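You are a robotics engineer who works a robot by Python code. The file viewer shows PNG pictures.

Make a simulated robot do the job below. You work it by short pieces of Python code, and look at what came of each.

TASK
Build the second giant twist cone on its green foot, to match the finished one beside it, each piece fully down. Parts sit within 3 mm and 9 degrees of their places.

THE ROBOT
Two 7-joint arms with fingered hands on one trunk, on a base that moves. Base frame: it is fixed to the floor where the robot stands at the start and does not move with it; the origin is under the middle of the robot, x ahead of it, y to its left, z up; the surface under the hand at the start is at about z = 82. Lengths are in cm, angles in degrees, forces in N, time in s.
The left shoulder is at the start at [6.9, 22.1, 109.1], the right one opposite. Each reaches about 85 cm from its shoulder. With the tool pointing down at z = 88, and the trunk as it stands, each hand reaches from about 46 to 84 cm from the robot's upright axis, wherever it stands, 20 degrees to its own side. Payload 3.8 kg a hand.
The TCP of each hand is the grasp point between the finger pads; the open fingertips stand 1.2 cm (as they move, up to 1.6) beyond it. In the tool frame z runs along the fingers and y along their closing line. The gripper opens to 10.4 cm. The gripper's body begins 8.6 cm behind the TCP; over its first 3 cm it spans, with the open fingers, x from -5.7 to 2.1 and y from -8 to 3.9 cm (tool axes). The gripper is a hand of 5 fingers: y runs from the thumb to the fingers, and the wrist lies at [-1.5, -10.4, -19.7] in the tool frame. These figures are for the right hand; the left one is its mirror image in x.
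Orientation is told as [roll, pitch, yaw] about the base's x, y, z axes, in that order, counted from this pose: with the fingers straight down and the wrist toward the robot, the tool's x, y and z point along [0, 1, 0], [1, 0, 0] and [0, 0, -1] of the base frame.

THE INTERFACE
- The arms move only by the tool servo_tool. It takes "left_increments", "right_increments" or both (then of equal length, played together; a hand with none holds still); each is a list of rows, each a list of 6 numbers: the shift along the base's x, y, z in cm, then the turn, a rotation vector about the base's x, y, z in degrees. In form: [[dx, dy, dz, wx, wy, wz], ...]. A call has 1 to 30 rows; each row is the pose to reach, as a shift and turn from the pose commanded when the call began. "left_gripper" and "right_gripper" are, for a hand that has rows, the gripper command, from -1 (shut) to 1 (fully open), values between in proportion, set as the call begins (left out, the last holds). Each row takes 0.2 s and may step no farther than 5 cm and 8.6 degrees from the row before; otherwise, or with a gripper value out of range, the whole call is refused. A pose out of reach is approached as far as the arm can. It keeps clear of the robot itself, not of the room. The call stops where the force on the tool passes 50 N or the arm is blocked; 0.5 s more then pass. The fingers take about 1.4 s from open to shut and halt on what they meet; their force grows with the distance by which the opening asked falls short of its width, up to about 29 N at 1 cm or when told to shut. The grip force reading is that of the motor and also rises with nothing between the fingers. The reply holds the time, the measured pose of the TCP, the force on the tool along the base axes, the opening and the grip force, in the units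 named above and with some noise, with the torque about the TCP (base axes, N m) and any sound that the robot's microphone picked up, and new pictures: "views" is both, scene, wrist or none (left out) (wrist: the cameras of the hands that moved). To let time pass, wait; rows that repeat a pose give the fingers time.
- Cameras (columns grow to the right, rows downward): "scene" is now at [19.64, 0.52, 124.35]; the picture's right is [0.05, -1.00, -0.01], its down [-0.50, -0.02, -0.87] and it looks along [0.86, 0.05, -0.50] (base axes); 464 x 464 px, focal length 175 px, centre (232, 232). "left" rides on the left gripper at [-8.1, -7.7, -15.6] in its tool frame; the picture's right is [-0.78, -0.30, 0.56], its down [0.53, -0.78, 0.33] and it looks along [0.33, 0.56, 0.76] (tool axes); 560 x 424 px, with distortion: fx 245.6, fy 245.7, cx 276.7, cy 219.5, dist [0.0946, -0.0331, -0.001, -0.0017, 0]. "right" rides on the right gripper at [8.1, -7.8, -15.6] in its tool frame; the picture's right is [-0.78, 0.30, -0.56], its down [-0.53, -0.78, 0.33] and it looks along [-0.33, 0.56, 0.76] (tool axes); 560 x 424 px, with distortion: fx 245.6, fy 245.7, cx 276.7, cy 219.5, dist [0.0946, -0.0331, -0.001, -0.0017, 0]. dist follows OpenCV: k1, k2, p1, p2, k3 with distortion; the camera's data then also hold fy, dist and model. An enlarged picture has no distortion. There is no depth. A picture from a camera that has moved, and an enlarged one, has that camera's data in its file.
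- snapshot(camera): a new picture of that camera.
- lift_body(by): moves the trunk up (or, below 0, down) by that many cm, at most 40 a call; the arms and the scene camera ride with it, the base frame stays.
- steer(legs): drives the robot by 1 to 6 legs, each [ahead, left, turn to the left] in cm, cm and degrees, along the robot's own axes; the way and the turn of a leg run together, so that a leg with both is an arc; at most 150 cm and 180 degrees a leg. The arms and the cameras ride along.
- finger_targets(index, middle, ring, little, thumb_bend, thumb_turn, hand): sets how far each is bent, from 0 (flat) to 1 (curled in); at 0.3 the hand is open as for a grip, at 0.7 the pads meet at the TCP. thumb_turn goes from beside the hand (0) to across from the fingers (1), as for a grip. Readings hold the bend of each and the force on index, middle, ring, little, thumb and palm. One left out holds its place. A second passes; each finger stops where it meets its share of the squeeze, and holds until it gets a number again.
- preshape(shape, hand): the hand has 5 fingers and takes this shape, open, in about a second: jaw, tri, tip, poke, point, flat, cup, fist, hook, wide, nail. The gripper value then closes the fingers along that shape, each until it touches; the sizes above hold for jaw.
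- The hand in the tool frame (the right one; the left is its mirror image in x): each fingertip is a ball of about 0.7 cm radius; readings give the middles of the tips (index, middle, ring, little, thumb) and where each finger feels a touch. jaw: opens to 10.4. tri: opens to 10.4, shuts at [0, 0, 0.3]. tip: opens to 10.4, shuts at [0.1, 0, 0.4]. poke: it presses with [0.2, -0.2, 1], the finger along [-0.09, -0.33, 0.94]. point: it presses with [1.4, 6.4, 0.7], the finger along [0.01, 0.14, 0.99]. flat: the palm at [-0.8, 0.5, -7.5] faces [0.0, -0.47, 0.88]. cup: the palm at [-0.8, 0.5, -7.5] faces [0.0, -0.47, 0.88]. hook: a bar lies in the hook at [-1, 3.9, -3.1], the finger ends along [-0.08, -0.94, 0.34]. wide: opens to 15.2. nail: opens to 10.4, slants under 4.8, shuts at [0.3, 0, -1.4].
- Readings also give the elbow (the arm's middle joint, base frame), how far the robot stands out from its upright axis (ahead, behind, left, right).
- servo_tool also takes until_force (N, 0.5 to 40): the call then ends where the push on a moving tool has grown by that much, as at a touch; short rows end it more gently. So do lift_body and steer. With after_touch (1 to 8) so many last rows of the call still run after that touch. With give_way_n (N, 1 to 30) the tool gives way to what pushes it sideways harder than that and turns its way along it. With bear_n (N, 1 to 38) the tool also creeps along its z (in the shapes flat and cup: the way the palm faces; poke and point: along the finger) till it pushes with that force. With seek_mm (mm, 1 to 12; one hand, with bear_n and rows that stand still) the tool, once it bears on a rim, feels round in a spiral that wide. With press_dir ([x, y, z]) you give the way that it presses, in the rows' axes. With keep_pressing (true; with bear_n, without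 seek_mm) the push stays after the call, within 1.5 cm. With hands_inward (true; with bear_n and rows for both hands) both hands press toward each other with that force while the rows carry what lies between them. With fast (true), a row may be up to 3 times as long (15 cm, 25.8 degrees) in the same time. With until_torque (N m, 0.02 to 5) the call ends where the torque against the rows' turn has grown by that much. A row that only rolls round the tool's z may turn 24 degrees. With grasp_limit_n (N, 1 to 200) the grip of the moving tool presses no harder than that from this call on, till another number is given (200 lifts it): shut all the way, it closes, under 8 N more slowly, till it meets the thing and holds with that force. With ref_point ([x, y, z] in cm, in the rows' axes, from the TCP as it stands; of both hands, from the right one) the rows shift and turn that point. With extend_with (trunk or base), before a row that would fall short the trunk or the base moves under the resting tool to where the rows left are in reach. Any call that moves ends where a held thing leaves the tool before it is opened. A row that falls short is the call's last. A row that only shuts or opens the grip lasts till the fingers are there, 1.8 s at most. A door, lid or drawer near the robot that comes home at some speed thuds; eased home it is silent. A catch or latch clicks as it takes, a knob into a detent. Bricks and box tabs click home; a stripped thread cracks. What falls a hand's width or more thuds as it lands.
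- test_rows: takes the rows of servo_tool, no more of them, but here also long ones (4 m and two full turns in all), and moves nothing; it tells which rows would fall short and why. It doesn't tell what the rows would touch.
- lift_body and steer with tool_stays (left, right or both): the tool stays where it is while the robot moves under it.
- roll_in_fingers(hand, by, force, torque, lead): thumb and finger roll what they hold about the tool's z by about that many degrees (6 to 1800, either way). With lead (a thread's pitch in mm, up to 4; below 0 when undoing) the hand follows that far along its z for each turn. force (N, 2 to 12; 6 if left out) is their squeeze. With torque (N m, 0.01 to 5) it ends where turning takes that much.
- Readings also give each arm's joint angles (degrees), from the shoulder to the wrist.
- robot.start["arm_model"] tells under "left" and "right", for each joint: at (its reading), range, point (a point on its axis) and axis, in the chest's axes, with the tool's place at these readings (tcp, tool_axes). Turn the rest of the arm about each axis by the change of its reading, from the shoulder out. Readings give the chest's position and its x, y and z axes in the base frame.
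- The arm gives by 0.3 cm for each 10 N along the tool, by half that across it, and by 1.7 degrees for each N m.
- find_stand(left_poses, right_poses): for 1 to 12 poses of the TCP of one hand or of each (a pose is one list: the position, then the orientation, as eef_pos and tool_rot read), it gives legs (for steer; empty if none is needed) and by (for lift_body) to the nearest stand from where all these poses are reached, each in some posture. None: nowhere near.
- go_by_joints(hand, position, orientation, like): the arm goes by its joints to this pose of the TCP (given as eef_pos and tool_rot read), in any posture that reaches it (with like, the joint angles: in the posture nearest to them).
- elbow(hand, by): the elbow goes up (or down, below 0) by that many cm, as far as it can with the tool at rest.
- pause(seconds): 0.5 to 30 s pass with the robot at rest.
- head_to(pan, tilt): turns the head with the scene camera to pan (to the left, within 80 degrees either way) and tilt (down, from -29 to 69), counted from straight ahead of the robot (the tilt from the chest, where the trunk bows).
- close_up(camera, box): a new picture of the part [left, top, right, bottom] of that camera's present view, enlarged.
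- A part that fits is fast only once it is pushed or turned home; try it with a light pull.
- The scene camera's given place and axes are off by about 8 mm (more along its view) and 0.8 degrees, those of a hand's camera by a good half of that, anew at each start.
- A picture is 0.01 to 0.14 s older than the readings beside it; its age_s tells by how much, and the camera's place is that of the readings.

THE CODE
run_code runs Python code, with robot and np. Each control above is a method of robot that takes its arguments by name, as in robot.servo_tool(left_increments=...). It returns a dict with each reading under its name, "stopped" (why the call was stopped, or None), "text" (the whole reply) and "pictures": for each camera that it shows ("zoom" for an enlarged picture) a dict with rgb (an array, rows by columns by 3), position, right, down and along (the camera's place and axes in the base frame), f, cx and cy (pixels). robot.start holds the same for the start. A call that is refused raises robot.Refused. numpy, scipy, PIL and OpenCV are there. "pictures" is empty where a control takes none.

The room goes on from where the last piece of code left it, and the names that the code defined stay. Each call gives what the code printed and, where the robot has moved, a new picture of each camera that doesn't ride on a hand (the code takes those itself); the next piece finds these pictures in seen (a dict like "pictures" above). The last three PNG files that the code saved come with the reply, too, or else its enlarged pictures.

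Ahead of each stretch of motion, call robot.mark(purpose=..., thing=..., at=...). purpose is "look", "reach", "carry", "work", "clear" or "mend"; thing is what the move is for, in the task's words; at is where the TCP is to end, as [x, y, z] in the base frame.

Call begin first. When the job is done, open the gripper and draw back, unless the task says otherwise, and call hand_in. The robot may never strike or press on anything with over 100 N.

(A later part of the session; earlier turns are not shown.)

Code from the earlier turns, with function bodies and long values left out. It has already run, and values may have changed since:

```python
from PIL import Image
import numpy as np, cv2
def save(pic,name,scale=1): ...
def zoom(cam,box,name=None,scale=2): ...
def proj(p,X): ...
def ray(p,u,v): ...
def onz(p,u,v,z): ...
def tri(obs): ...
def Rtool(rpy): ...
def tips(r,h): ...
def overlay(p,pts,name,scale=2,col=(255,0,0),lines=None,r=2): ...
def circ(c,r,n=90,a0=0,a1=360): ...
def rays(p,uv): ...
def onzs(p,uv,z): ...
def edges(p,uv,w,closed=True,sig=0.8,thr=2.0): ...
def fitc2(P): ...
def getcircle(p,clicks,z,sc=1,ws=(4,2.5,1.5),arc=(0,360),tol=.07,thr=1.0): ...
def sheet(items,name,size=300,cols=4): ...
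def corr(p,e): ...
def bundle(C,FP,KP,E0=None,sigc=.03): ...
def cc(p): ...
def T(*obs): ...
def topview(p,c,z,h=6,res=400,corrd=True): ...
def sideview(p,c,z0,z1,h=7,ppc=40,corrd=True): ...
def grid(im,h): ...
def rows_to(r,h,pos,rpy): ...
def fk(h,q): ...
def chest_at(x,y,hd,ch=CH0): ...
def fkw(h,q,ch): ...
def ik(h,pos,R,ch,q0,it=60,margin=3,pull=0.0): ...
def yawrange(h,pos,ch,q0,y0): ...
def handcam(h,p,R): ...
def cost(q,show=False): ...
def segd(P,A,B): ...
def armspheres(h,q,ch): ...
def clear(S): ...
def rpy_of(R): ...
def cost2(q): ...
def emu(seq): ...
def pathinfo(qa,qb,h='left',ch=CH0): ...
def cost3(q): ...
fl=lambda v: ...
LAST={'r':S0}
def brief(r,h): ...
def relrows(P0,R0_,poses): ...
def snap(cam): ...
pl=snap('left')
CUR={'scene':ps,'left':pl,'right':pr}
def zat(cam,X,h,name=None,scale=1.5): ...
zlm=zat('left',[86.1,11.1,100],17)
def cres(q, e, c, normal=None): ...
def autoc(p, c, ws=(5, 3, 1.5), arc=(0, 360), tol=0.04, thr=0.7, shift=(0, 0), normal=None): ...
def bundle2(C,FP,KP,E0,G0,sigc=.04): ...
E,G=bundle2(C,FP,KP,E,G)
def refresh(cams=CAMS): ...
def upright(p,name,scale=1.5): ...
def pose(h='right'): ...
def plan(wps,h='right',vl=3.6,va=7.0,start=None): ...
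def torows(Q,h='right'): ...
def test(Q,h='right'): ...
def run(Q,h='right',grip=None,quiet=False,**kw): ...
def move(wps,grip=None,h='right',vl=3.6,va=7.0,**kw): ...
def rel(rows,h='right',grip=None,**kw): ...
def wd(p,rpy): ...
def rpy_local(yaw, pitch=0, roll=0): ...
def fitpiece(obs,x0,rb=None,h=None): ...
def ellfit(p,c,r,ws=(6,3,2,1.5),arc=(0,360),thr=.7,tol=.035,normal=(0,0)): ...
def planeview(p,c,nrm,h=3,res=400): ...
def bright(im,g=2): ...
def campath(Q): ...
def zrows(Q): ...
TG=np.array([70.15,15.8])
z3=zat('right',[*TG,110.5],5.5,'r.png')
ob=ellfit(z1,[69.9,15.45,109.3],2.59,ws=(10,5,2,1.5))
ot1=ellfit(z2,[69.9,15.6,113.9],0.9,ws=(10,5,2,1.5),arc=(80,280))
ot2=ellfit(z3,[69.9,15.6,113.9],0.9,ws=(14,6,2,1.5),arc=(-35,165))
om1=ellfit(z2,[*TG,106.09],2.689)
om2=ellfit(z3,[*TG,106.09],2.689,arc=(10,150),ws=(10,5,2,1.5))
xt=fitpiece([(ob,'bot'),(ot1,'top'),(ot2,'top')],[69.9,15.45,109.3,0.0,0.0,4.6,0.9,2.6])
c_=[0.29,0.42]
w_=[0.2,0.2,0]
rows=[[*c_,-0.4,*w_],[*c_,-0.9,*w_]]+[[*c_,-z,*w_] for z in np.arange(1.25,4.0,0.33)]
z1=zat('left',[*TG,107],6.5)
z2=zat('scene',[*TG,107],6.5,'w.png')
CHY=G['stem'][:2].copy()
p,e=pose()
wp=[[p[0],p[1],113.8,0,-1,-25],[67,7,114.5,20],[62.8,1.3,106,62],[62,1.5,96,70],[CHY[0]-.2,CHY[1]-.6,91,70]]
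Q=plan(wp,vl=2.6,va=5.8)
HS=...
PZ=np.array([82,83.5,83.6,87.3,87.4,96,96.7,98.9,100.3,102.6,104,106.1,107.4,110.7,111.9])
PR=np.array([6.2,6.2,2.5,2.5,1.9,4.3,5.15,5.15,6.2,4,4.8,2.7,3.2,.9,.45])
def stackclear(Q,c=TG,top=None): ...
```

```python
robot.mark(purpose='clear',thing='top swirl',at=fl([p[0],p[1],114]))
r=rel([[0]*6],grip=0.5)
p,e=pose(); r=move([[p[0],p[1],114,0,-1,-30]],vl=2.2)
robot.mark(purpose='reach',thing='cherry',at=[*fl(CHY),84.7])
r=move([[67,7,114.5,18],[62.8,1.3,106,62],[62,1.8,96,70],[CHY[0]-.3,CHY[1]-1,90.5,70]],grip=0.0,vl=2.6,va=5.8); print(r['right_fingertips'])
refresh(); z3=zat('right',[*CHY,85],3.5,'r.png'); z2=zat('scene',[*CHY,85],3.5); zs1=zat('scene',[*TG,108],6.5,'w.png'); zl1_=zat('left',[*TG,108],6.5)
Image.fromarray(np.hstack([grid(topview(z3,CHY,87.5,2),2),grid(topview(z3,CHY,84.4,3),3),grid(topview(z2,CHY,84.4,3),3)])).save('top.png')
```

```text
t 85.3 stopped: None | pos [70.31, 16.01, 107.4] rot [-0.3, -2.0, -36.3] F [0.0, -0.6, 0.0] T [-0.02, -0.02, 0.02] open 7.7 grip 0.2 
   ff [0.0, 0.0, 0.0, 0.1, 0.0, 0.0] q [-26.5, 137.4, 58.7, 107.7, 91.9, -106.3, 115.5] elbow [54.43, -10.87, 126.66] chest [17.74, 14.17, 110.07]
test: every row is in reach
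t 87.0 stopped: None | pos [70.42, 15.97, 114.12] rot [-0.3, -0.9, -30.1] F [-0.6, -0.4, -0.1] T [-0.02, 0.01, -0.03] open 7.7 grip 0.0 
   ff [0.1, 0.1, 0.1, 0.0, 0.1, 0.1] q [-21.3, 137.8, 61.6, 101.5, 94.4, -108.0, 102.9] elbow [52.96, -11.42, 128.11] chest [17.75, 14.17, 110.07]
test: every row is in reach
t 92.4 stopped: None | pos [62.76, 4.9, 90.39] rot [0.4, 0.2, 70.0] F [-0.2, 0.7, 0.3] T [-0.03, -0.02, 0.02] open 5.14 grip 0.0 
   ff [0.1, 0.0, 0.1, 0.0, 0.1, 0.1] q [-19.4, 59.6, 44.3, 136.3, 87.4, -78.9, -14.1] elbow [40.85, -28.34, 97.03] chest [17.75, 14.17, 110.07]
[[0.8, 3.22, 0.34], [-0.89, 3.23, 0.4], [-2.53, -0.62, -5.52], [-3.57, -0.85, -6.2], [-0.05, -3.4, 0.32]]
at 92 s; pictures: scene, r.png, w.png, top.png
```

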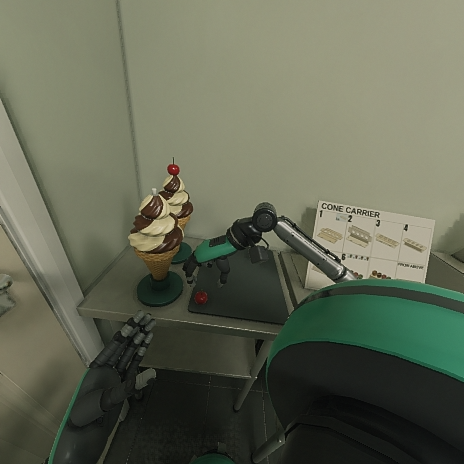

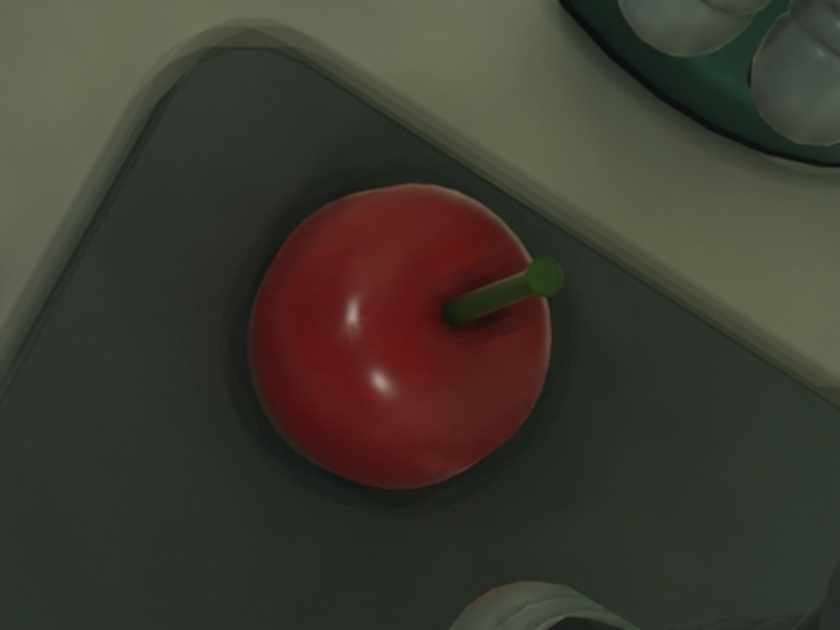

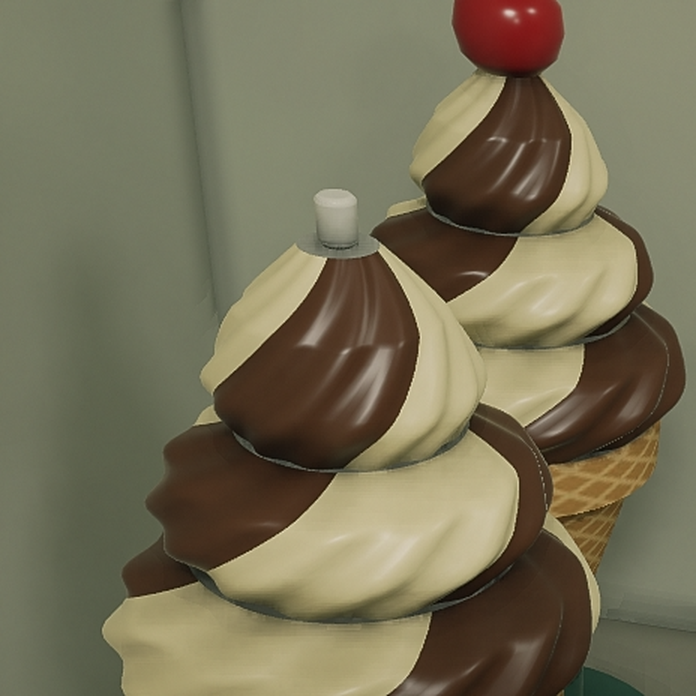

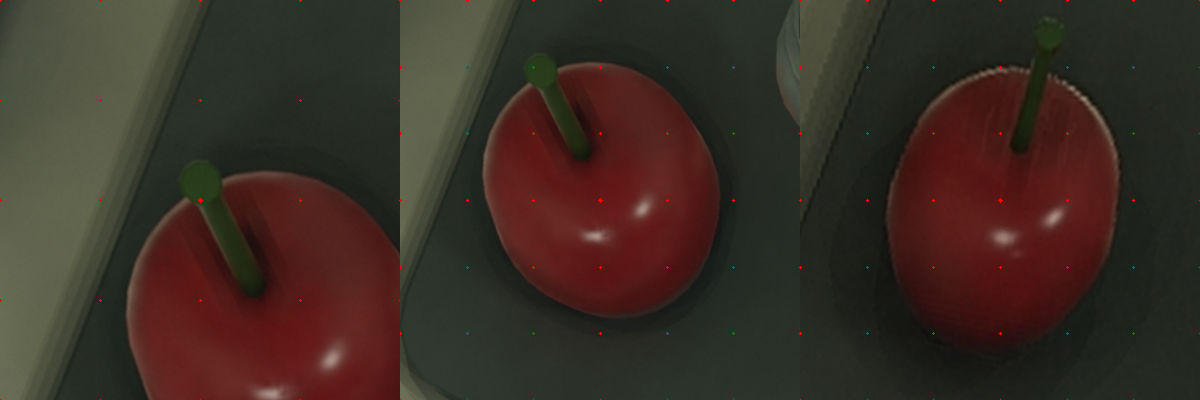

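```python
CHY=np.array([63.15,5.79])
r=move([[CHY[0],CHY[1],87.8,70],[*CHY,84.68,70]],vl=1.6)
p,e=pose()
if np.linalg.norm(p[:2]-CHY)>.22: r=rel([[*(CHY-p[:2]),84.68-p[2],0,0,0]])
r=rel([[0]*6]*4,grip=-1,grasp_limit_n=11); print(r['right_fingertips'],[l for l in r['text'].split('\n') if 'touch' in l])
refresh(); z3=zat('right',[*CHY,85],4,'r.png'); z2=zat('scene',[*CHY,85.5],4.5,'w.png')
```

```text
test: every row is in reach
t 94.1 stopped: None | pos [63.15, 5.52, 84.76] rot [-0.2, 0.1, 69.9] F [0.8, 1.1, -0.7] T [0.03, 0.03, 0.02] open 5.14 grip 0.0 
   ff [0.0, 0.0, 0.0, 0.0, 0.0, 0.0] q [-22.8, 57.1, 36.4, 135.3, 79.4, -71.3, -17.6] elbow [39.35, -28.31, 96.3] chest [17.73, 14.17, 110.07]
t 94.6 stopped: None | pos [63.1, 5.79, 84.64] rot [-0.3, 0.2, 70.0] F [-0.8, -0.9, 0.3] T [0.04, 0.0, 0.02] open 5.14 grip 0.1 
   ff [0.0, 0.0, 0.0, 0.0, 0.0, 0.1] q [-22.6, 57.5, 35.7, 135.6, 79.0, -70.9, -17.0] elbow [39.7, -28.11, 96.26] chest [17.74, 14.17, 110.07]
t 97.0 stopped: None | pos [63.09, 5.79, 84.66] rot [-0.2, 0.1, 69.9] F [0.6, 1.4, 1.2] T [0.0, 0.02, 0.02] open 2.46 grip 11.0 
   ff [5.2, 4.9, 0.0, 0.0, 10.2, 0.1] q [-22.6, 57.5, 35.7, 135.6, 79.1, -70.9, -16.9] elbow [39.7, -28.11, 96.26] chest [17.74, 14.17, 110.07]
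[[0.96, 1.84, 0.39], [-0.85, 1.92, 0.36], [-2.52, -0.6, -6.47], [-3.67, -0.59, -7.0], [-0.07, -2.34, 0.27]] ['right_touch: [[0.63, 1.41, 0.56], [-0.79, 1.38, 0.45], -, -, [-0.07, -1.79, 0.36]]']
at 97 s; pictures: scene, r.png, w.png
```

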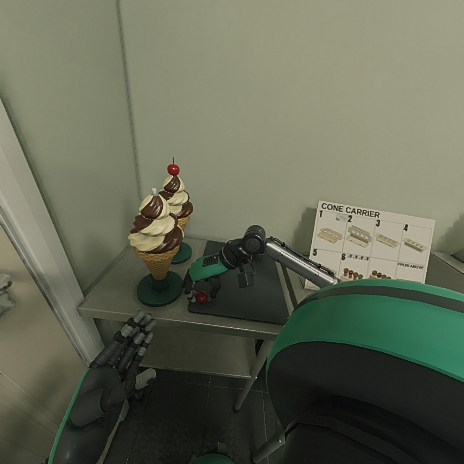

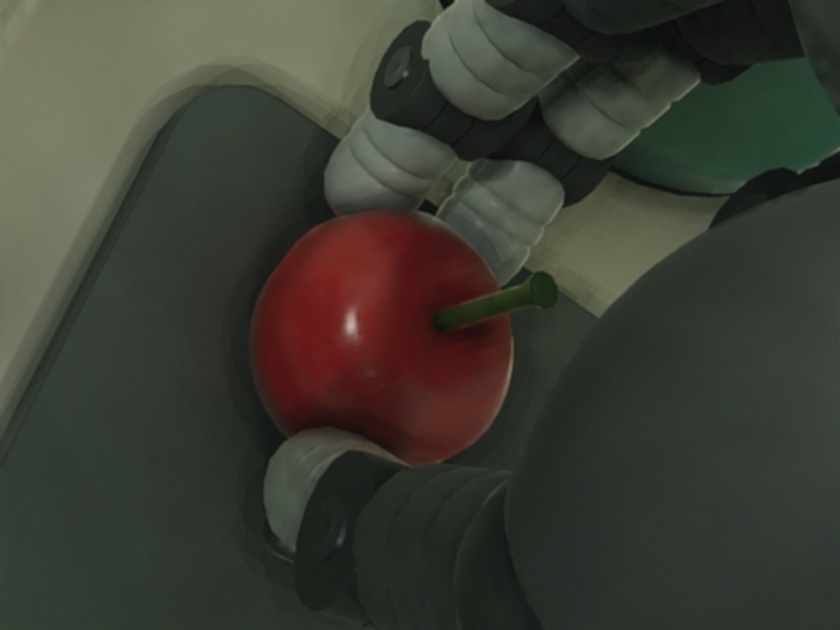

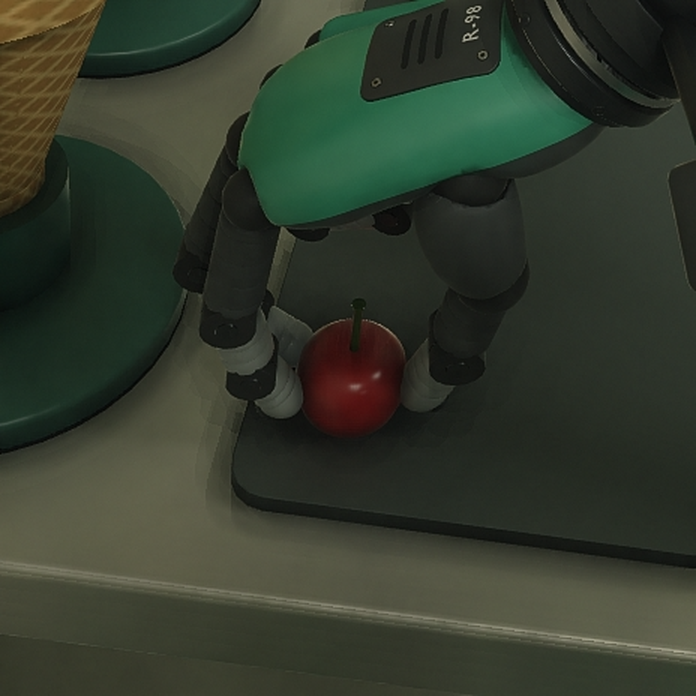

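```python
o=ellfit(zs1,[*TG,110.72],0.895,arc=(80,280),ws=(10,5,2,1.5))
robot.mark(purpose='carry',thing='cherry',at=[*fl(TG),112.5])
p,e=pose()
wp=[[p[0]-.1,p[1]-.3,88,70],[62.4,2.8,97,70],[63,3.5,108,70],[66.5,9.5,115.5,70],[TG[0]+.05,TG[1]+.1,114.7,70]]
print(stackclear(plan(wp,vl=2.6)))
r=move(wp,vl=2.6); print(r['right_fingertips'])
refresh(); z1=zat('left',[*TG,113.8],4); z2=zat('scene',[*TG,113.8],4); z3=zat('right',[*TG,113.5],4,'r.png')
Image.fromarray(np.hstack([bright(sideview(z1,TG,109.5,118.5,3,100),1.4),sideview(z2,TG,109.5,118.5,3,100)])).save('side.png')
```

```text
scene [ 70.06  15.83 110.68] [-1.24  0.11] 0.907 120
[1.3 2.4 2.1 1.8 2.  2.2 2.  3.1 3.4 4.3 4.9 5.  4.8 4.  3.  2.4 2.8 3.8
 4.2]
test: every row is in reach
t 101.3 stopped: None | pos [70.35, 15.97, 114.57] rot [-0.1, -0.2, 70.0] F [-1.0, 0.0, 0.2] T [0.01, -0.02, -0.02] open 2.36 grip 11.3 
   ff [5.3, 5.4, 0.1, 0.0, 9.8, 0.0] q [-14.2, 117.2, 54.5, 99.6, 124.4, -71.9, -7.2] elbow [51.72, -20.48, 122.4] chest [17.73, 14.19, 109.9]
[[0.96, 1.84, 0.39], [-0.86, 1.88, 0.39], [-2.44, -0.44, -6.56], [-3.72, -0.47, -7.1], [-0.07, -2.34, 0.27]]
at 101 s; pictures: scene, r.png, side.png
```

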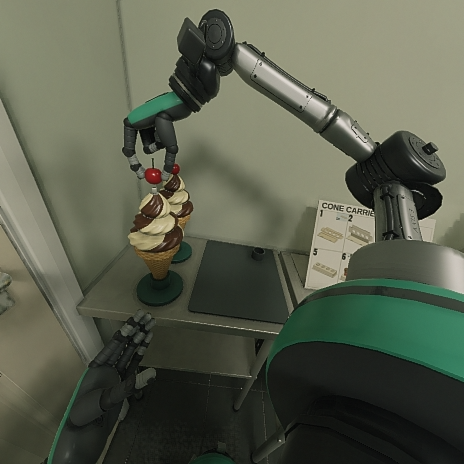

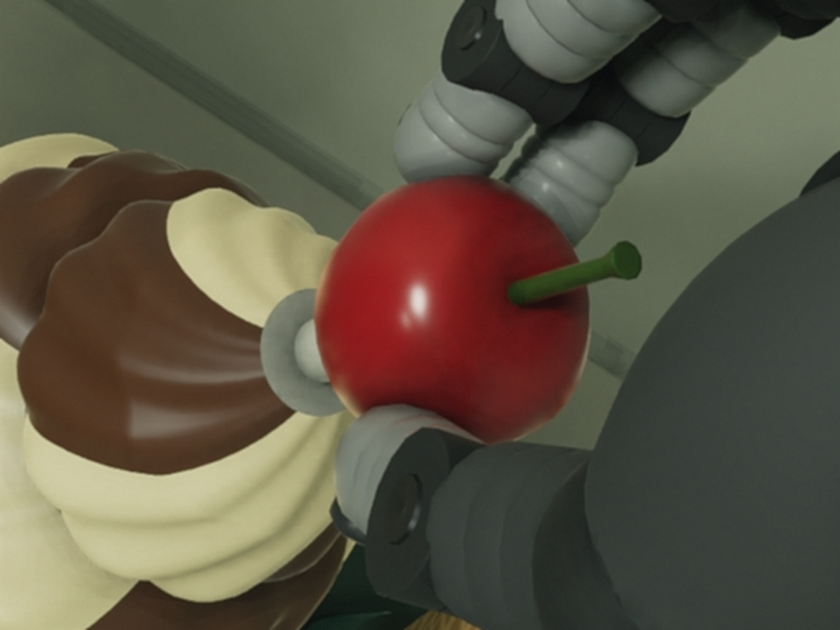

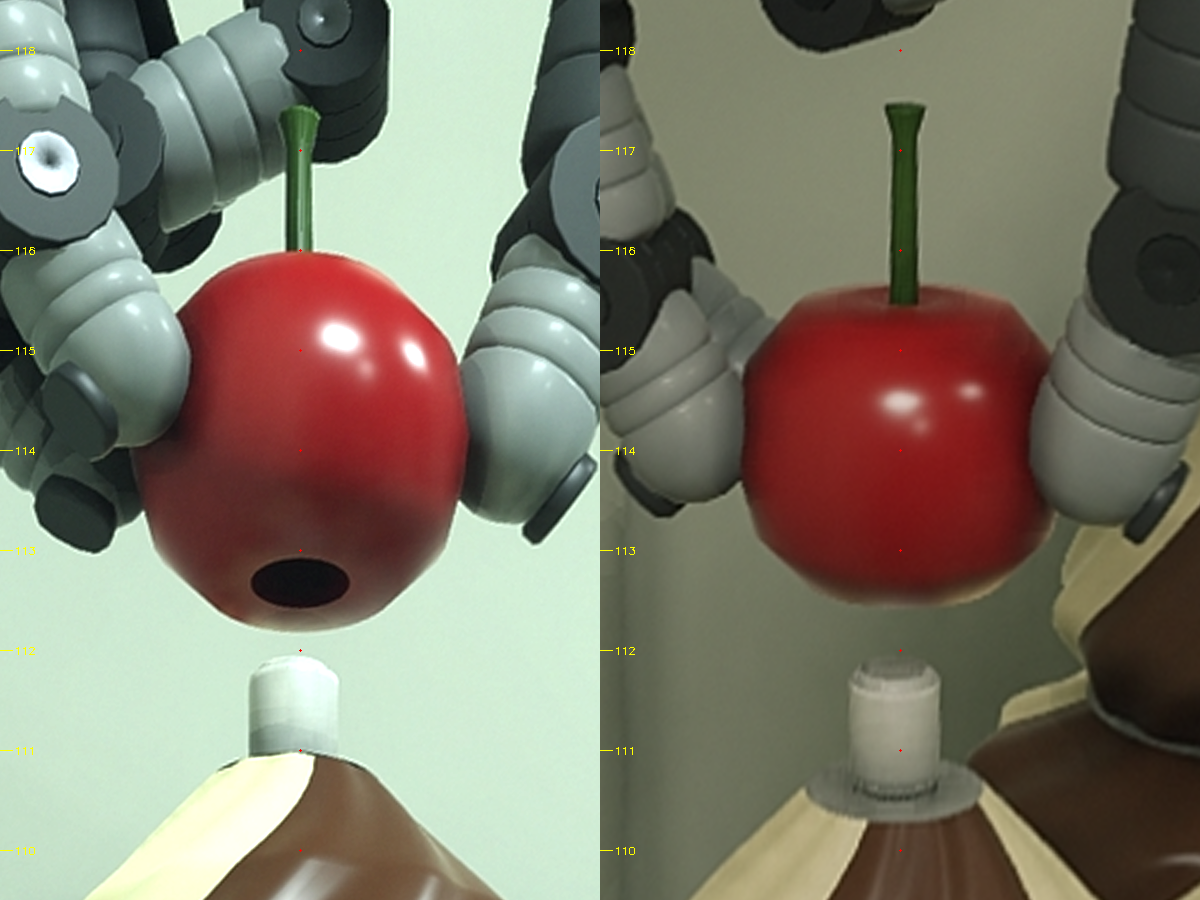

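```python
oh=ellfit(z1,[TG[0],TG[1],112.68],0.495,ws=(6,3,2,1.5))
od1=ellfit(z2,[*TG,110.66],0.9,arc=(80,280),ws=(8,4,2,1.5)); od2=ellfit(z3,[*TG,110.66],0.9,arc=(100,290),ws=(12,6,2,1.5))
sheet([oh,od1,od2],'sheet.png',330,3)
def sv(p,px,py,x0,z1_=118.5,ppc=100):
    q=cc(p); d=TG-q['position'][:2]; d/=np.linalg.norm(d); rt=np.array([d[1],-d[0]]); X=np.r_[TG+rt*(px-x0)/ppc,z1_-py/ppc]
    return (p,tuple(proj(q,X)[0]),1)
stem=T(sv(z1,299.5,117,300),sv(z2,905,105,900),(z3,(624,261),1.5)); print('stem top',stem)
print('stem base',T(sv(z2,904,303,900),(z3,(517,292),1.5)))
disc=T((z2,tuple(proj(cc(z2),od1['c'])[0]),1),(z3,tuple(proj(cc(z3),od2['c'])[0]),1),sv(z1,293.5,785,300)); print('disc',disc)
print('peg top',T(sv(z1,294,671,300),sv(z2,895,669,900)))
q=cc(z1); d=ray(q,*proj(q,oh['c'])[0]); zh=stem[0][2]-4.68; print('hole',q['position']+d*(zh-q['position'][2])/d[2])
Image.fromarray(np.hstack([grid(topview(z3,TG,110.68,2),2),grid(topview(z3,TG,stem[0][2],2),2),grid(topview(z3,TG,stem[0][2]-3.17,2.5),2.5)])).save('top.png')
```

```text
left [ 70.15  15.79 112.67] [ 0.68 -0.13] 0.491 120
scene [ 70.07  15.83 110.67] [-1.04  0.49] 0.909 120
right [ 70.19  15.82 110.7 ] [-0.38 -0.54] 0.895 120
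stem top (array([ 70.29,  15.74, 117.43]), [0.01, 0.01, 0.01])
stem base (array([ 70.29,  15.77, 115.44]), [0.01, 0.01])
disc (array([ 70.2 ,  15.84, 110.65]), [0.02, 0.01, 0.02])
peg top (array([ 70.19,  15.85, 111.8 ]), [0.0, 0.0])
hole [ 70.29  15.72 112.75]
at 101 s; pictures: sheet.png, top.png
```

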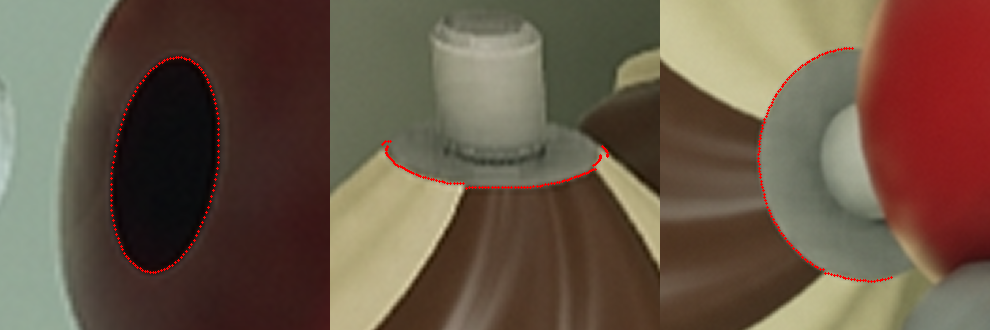

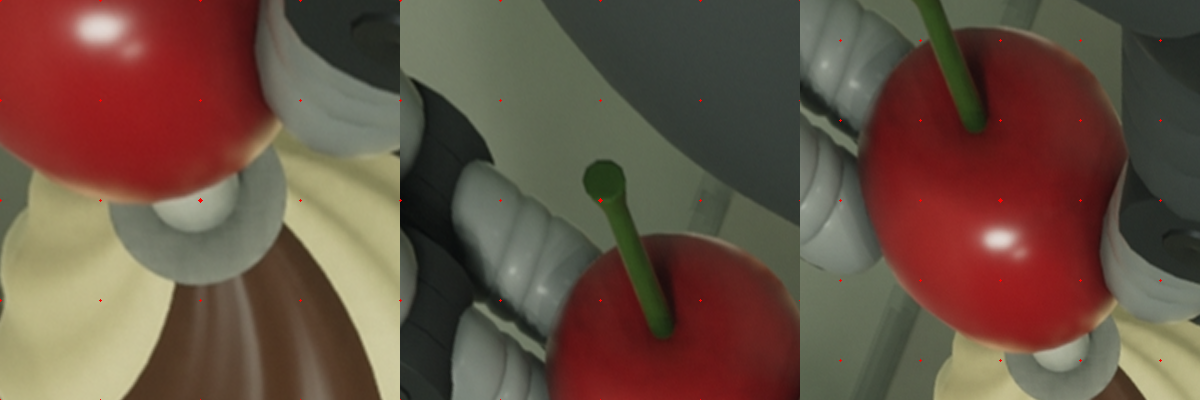

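```python
c_=[-0.10,0.11]
rows=[[*c_,-z,0,0,0] for z in np.arange(0.25,2.8,0.25)]
r=rel(rows,until_force=3)
refresh(); z1=zat('left',[*TG,112.5],4); z2=zat('scene',[*TG,112.5],4)
Image.fromarray(np.hstack([bright(sideview(z1,TG,108.5,117.5,3,100),1.4),sideview(z2,TG,108.5,117.5,3,100)])).save('side.png')
```

```text
t 103.0 stopped: stopped in row 6 (right hand): the force on the tool changed by as much as was asked; the commanded pose now lies on the row's line, as far along as the tool got | pos [70.13, 16.15, 113.75] rot [-0.1, -0.2, 70.0] F [0.1, 1.5, 1.4] T [-0.03, -0.04, 0.0] open 2.41 grip 10.8 
   ff [5.5, 5.3, 0.1, 0.1, 10.6, 0.0] q [-14.4, 116.6, 53.9, 101.2, 123.6, -70.6, -6.6] elbow [51.83, -20.63, 121.99] chest [17.71, 14.18, 109.9]
at 103 s; pictures: scene, side.png
```

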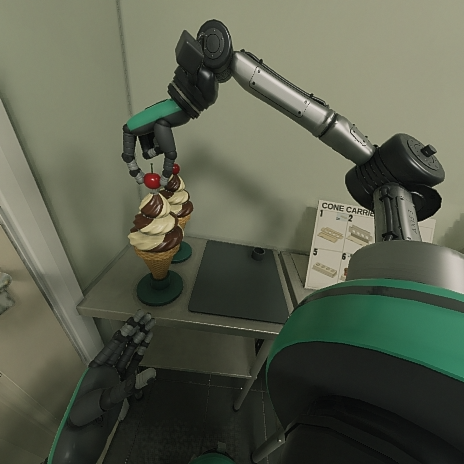

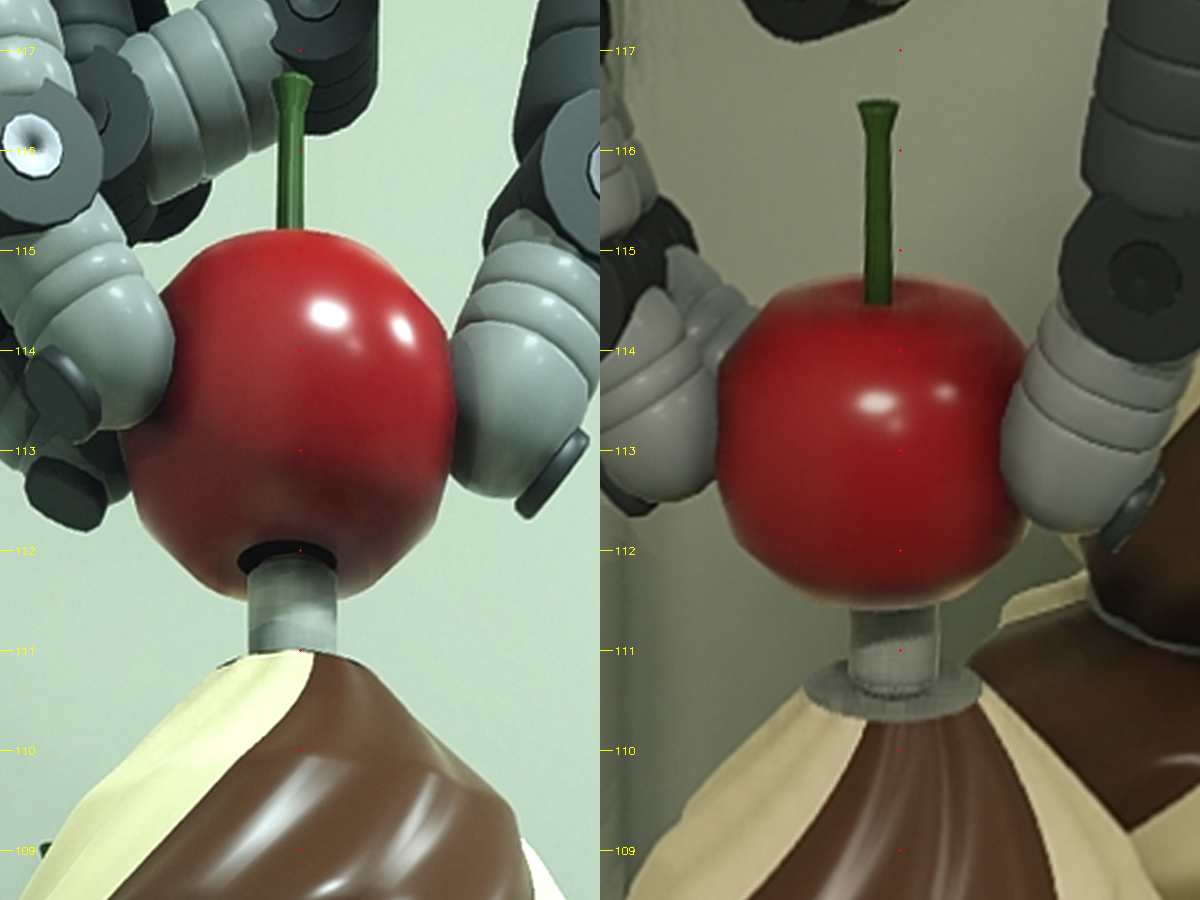

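```python
def redfit(p,c):
    # cherry stem / peg lateral positions in a rectified side view
    return sideview(p,TG,108.5,117.5,3,100)
def lateral(p):
    im=sideview(p,TG,108.5,117.5,3,100).astype(float)
    return im
def cherry_meas(show=True):
    refresh(); global z1,z2,z3
    p,e=pose(); z1=zat('left',[*TG,112.8],4); z2=zat('scene',[*TG,113],4); z3=zat('right',[*TG,112.5],4)
    res=[]
    for z in (z1,z2):
        im=sideview(z,TG,108.5,117.5,3,100).astype(float)
        y=int((117.5-(p[2]+1.9))*100); band=im[y-25:y+25,240:360].mean(0)
        g=(band[:,1]-band[:,2])/(band.sum(1)+1); g=np.clip(g-np.percentile(g,50)-.03,0,None); s=(g*(np.arange(240,360)+.5)).sum()/g.sum()
        res.append((s-300)/100)
    print('stem lateral (left, scene)',np.round(res,3))
    if show: Image.fromarray(np.hstack([bright(sideview(z1,TG,108.5,117.5,3,100),1.4),sideview(z2,TG,108.5,117.5,3,100)])).save('side.png')
    return res
cherry_meas()
r=rel([[0.14,-0.14,0.03,0,0,0]]*2)
cherry_meas()
```

```text
stem lateral (left, scene) [-0.1  -0.21]
t 103.6 stopped: None | pos [70.36, 15.98, 113.69] rot [-0.1, -0.2, 70.0] F [-0.9, -0.2, 0.4] T [0.03, 0.0, 0.01] open 2.55 grip 10.6 
   ff [6.2, 5.5, 0.1, 0.1, 10.7, 0.0] q [-14.4, 116.5, 53.9, 100.8, 123.6, -70.8, -7.0] elbow [51.73, -20.83, 121.95] chest [17.73, 14.18, 109.9]
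stem lateral (left, scene) [-0.08 -0.02]
at 104 s; pictures: scene, side.png
```

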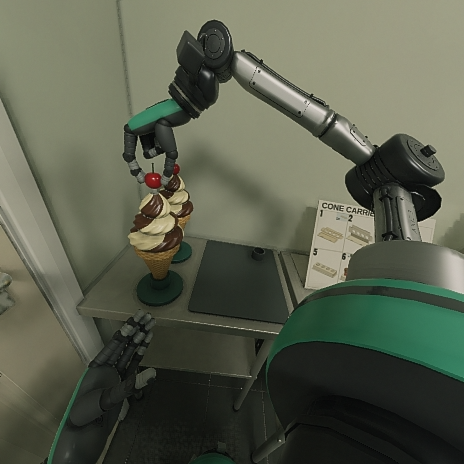

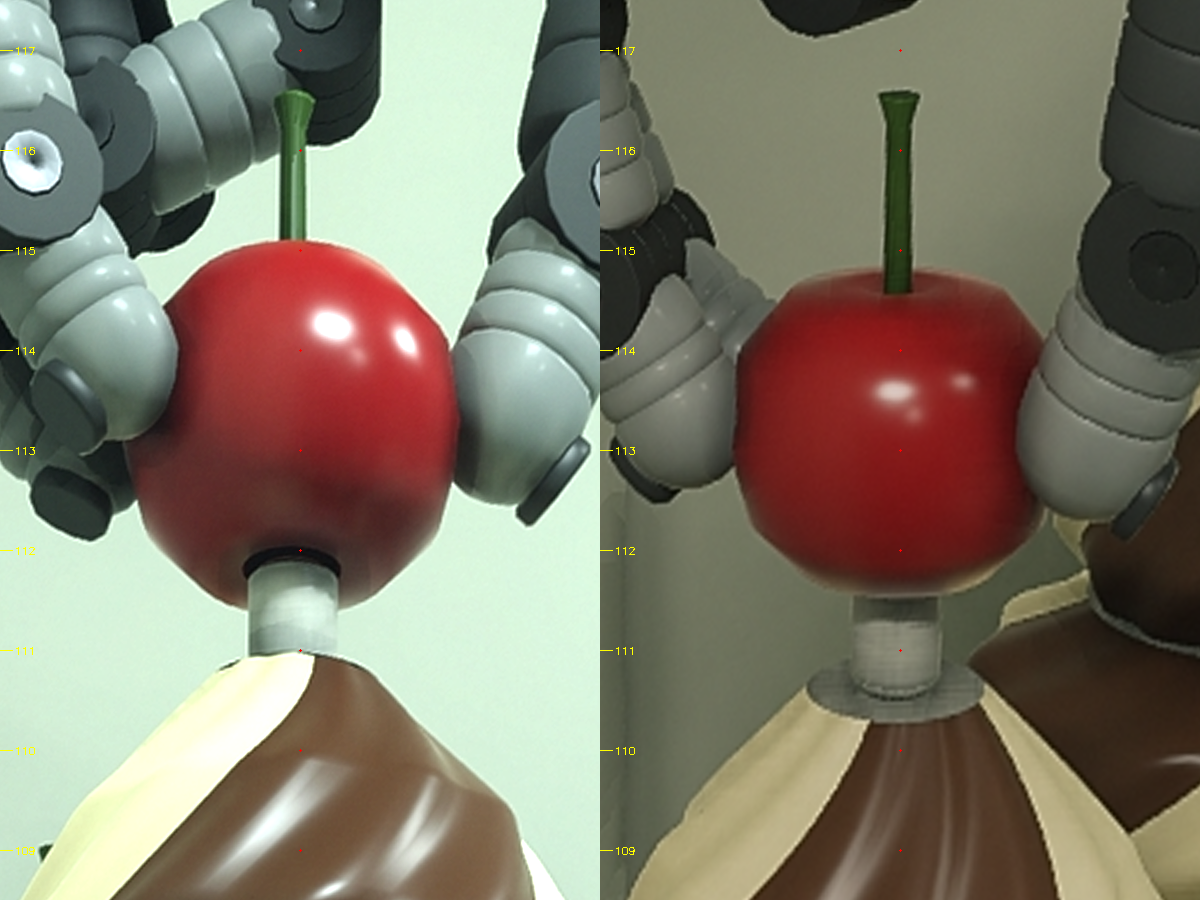

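```python
rows=[[0,0,-z,0,0,0] for z in np.arange(0.2,1.9,0.2)]
r=rel(rows,until_force=3.5)
cherry_meas()
```

```text
t 105.9 stopped: stopped in row 9 (right hand): the force on the tool changed by as much as was asked; the commanded pose now lies on the row's line, as far along as the tool got | pos [70.37, 16.05, 112.56] rot [-0.1, -0.3, 70.0] F [-0.4, -1.2, 1.2] T [0.01, 0.0, 0.03] open 2.44 grip 10.8 
   ff [5.5, 5.6, 0.0, 0.1, 10.8, 0.1] q [-14.7, 115.4, 53.0, 102.5, 122.6, -69.5, -6.7] elbow [51.6, -21.27, 121.76] chest [17.71, 14.19, 109.9]
['heard: snap']
stem lateral (left, scene) [-0.07  0.  ]
at 106 s; pictures: scene, side.png
```

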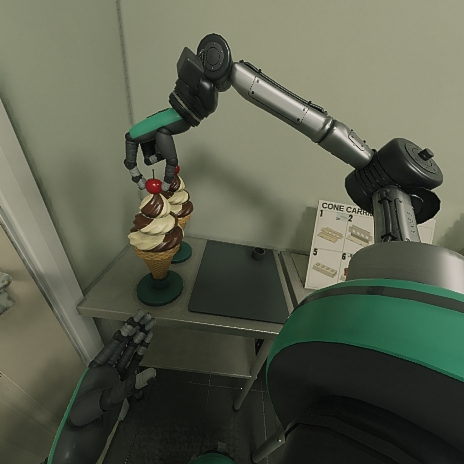

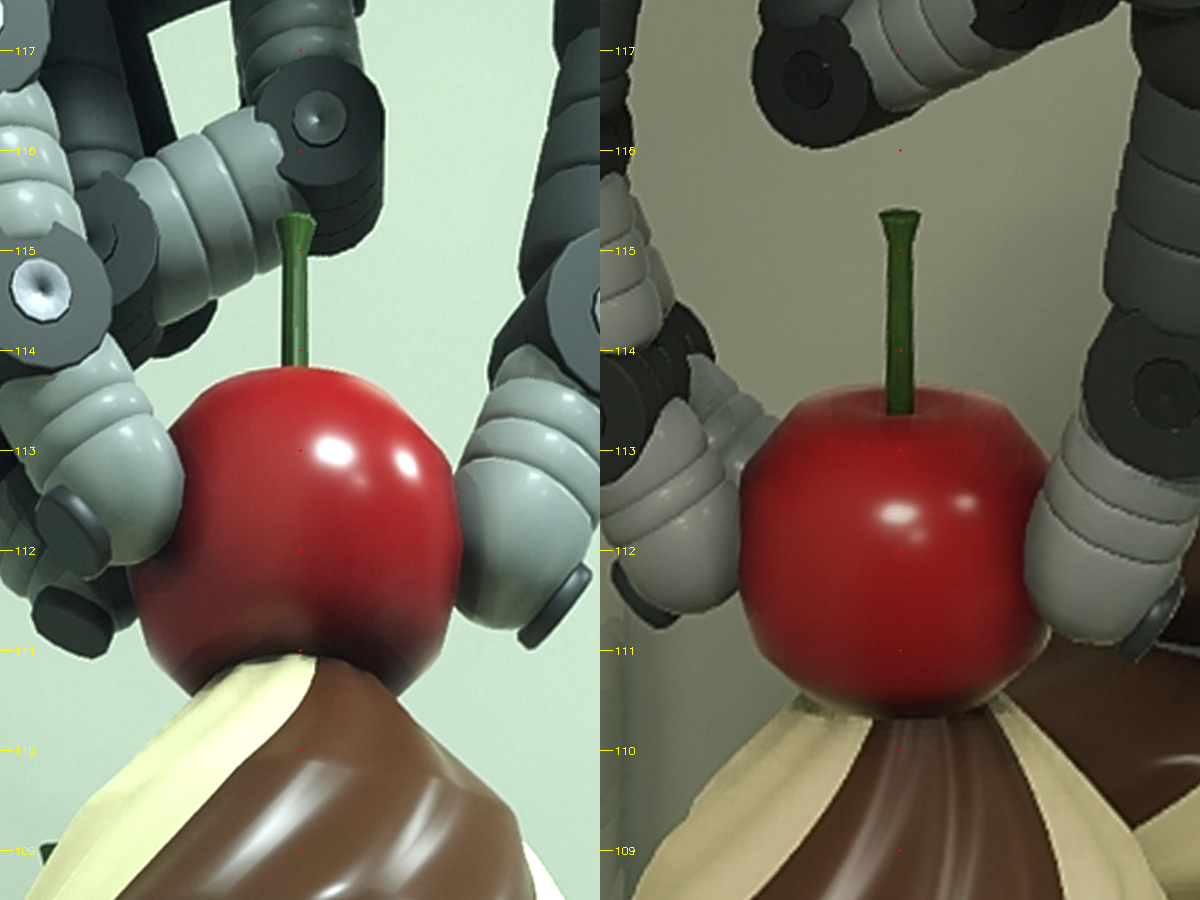

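```python
p,e=pose()
robot.mark(purpose='clear',thing='cherry',at=[63,-8,116])
wp=[[p[0],p[1],117.5,70],[67,7,119,62],[63,-8,116,50]]
Q=plan(wp,vl=2.6,va=5.5)
if test(Q):
    r=rel([[0]*6],grip=0.1)
    r=move(wp,grip=1,vl=2.6,va=5.5)
    print([l for l in r['text'].split('\n') if 'heard' in l])
    refresh(); MD=G['mstem'][:2]
    za=zat('left',[*TG,100],19); zb_=zat('scene',[*TG,102],17,'w.png'); zm_=zat('scene',[*MD,106],11); za2=zat('scene',[*TG,106],11)
    Image.fromarray(np.hstack([sideview(za,TG,81,117,7.5,25),sideview(zlm,MD,81,117,7.5,25)])).save('side.png')
    save(CUR['scene'],'s.png',2)
```

```text
test: every row is in reach
t 107.6 stopped: None | pos [70.4, 16.05, 112.51] rot [-0.1, -0.2, 70.0] F [-0.9, -1.1, -0.2] T [0.01, -0.04, 0.02] open 5.8 grip 0.1 
   ff [0.1, 0.0, 0.0, 0.1, 0.0, 0.0] q [-14.7, 115.4, 53.0, 102.6, 122.6, -69.5, -6.7] elbow [51.6, -21.27, 121.76] chest [17.72, 14.18, 109.9]
test: every row is in reach
t 110.9 stopped: None | pos [62.87, -8.11, 115.88] rot [0.3, -0.2, 49.9] F [-0.4, -0.4, -0.7] T [0.04, 0.0, 0.01] open 10.16 grip 0.0 
   ff [0.0, 0.1, 0.1, 0.0, 0.0, 0.0] q [9.2, 78.4, 66.6, 113.5, 105.6, -115.5, 4.8] elbow [47.26, -27.77, 106.19] chest [17.82, 14.13, 109.93]
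[]
at 111 s; pictures: scene, w.png, side.png, s.png
```

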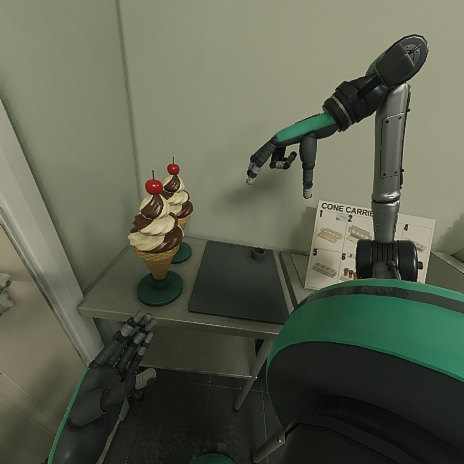

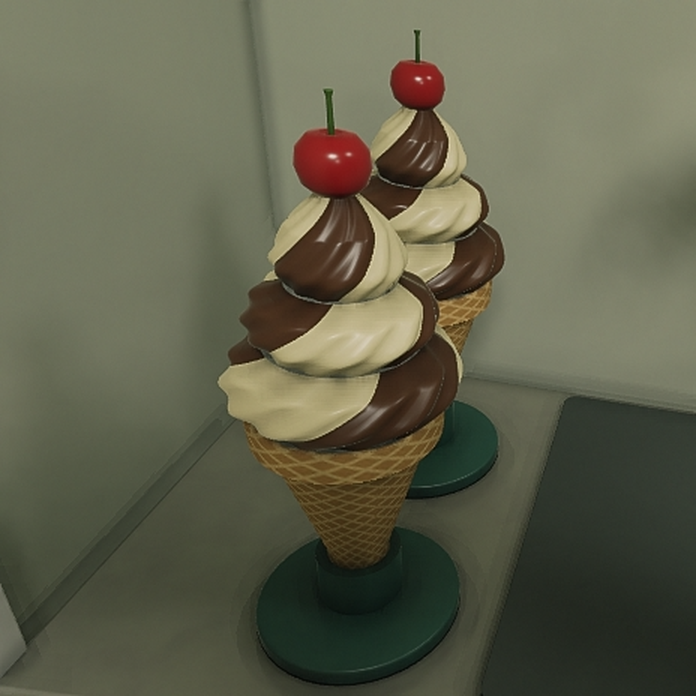

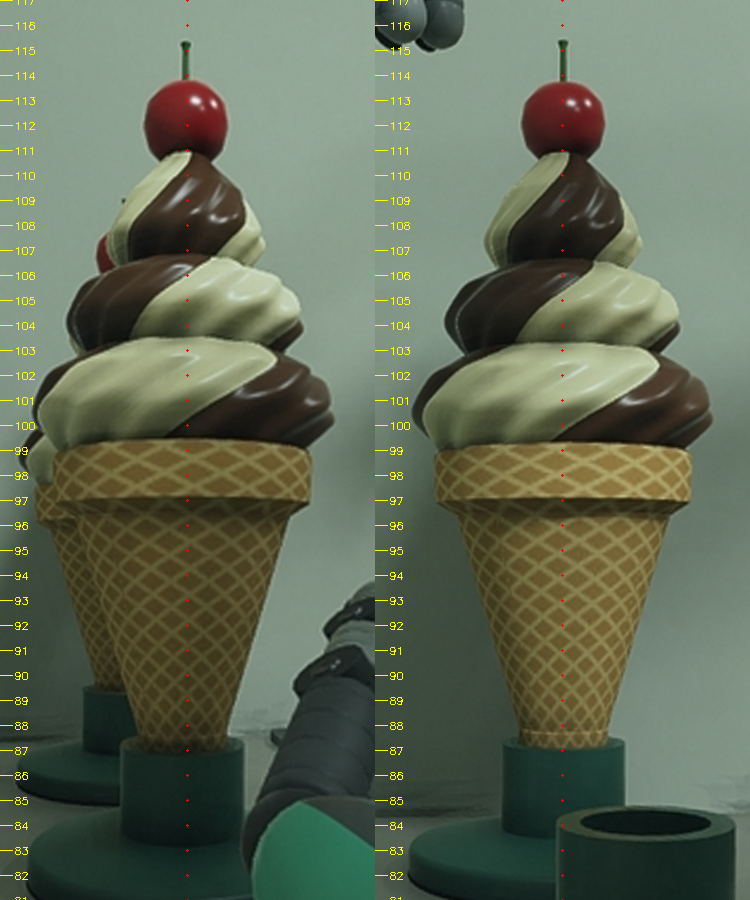

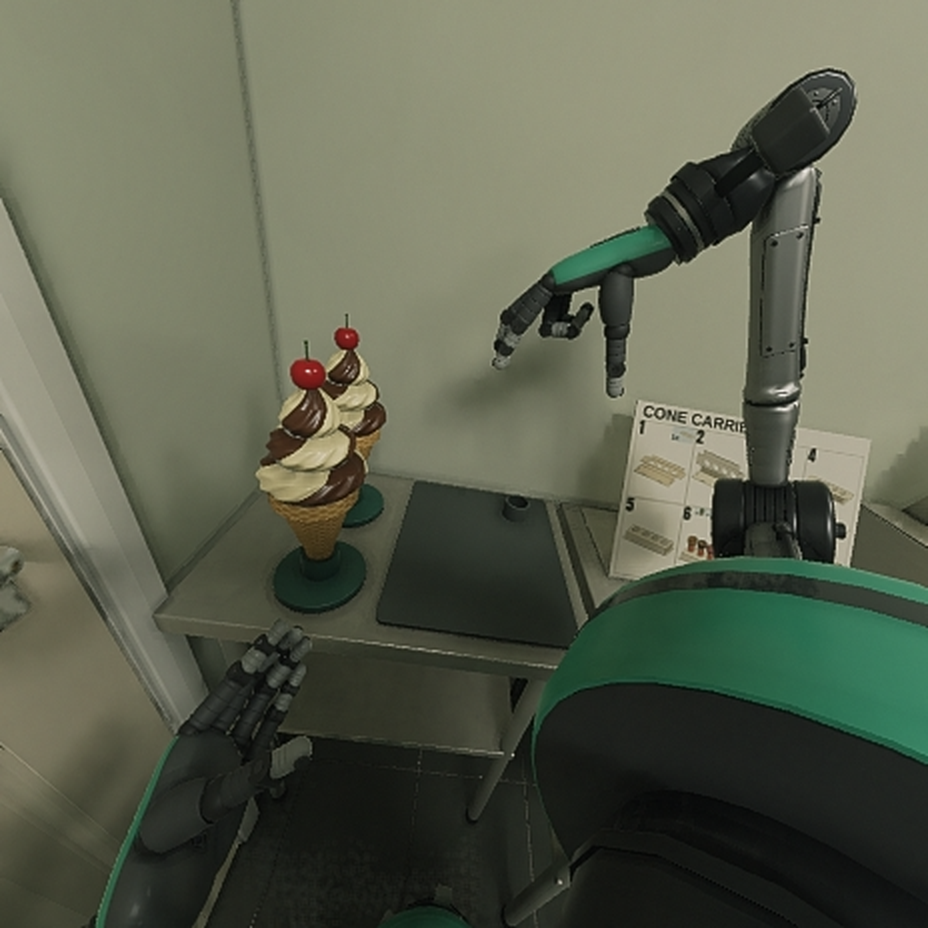

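```python
def stemtop(p,c):
    im=sideview(p,c,114.3,116.3,1,100).astype(float); g=(im[...,1]-im[...,2])/(im.sum(2)+1); g[:,:45]=0
    m=(g>np.percentile(g[:,45:],50)+.07)&(im[...,0]<im[...,1]); m[:,97:104]&=(im[:,97:104,0]<200)
    ys=np.where(m.sum(1)>12)[0]; y=ys.min(); x=np.where(m[y+25:y+60].sum(0)>15)[0].mean()+.5
    return round(116.3-y/100,2),round((x-100)/100,2)
a1=zat('scene',[*TG,114],3); a2=zat('scene',[*MD,114],3); a3=zat('left',[*TG,114],3)
print('new, scene',stemtop(a1,[70.21,15.82]),'new, left',stemtop(a3,[70.21,15.82]),'model, scene',stemtop(a2,MD))
print('left fingertips from stack axis',np.hypot(*(tips(LAST['r'],'left')[:,:2]-TG).T))
A=np.rot90(pl['rgb'])[230:400,290:424]; Bq=np.rot90(CUR['left']['rgb'])[230:400,290:424]
Image.fromarray(np.hstack([A,Bq]).astype('uint8')).resize((1072,680),Image.LANCZOS).save('cmp.png')
```

```text
new, scene (np.float64(115.35), np.float64(0.02)) new, left (np.float64(115.36), np.float64(-0.02)) model, scene (np.float64(115.38), np.float64(-0.01))
left fingertips from stack axis [15.52 15.5  15.64 16.78 26.38]
at 111 s; pictures: cmp.png
```

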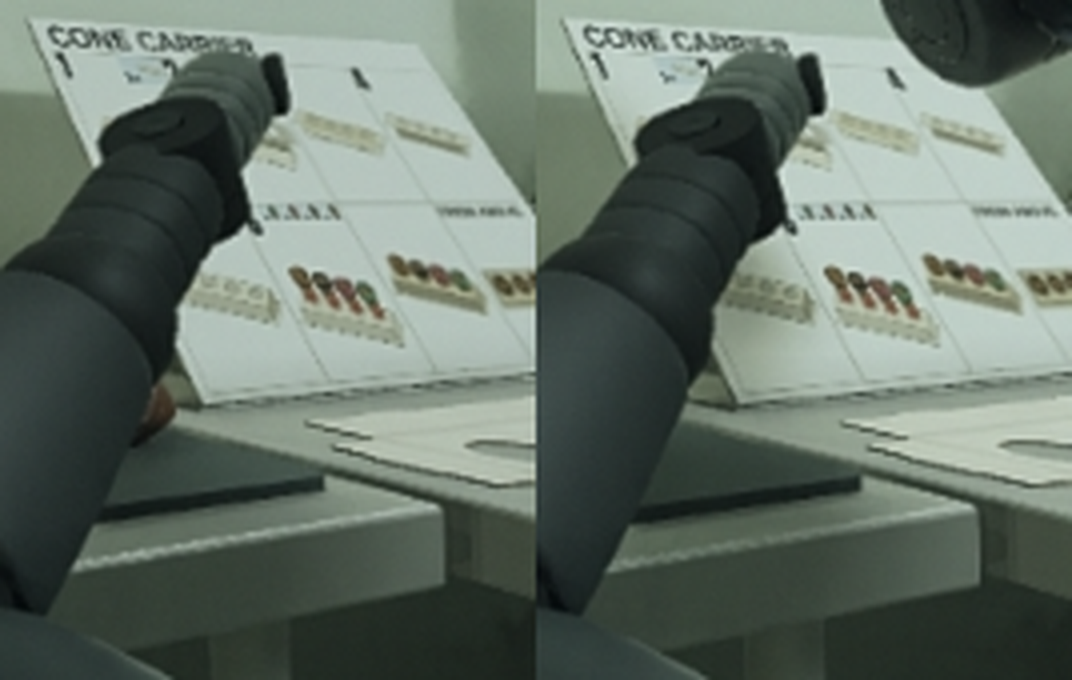

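Request:
hand_in()

```text
Handed in.
```

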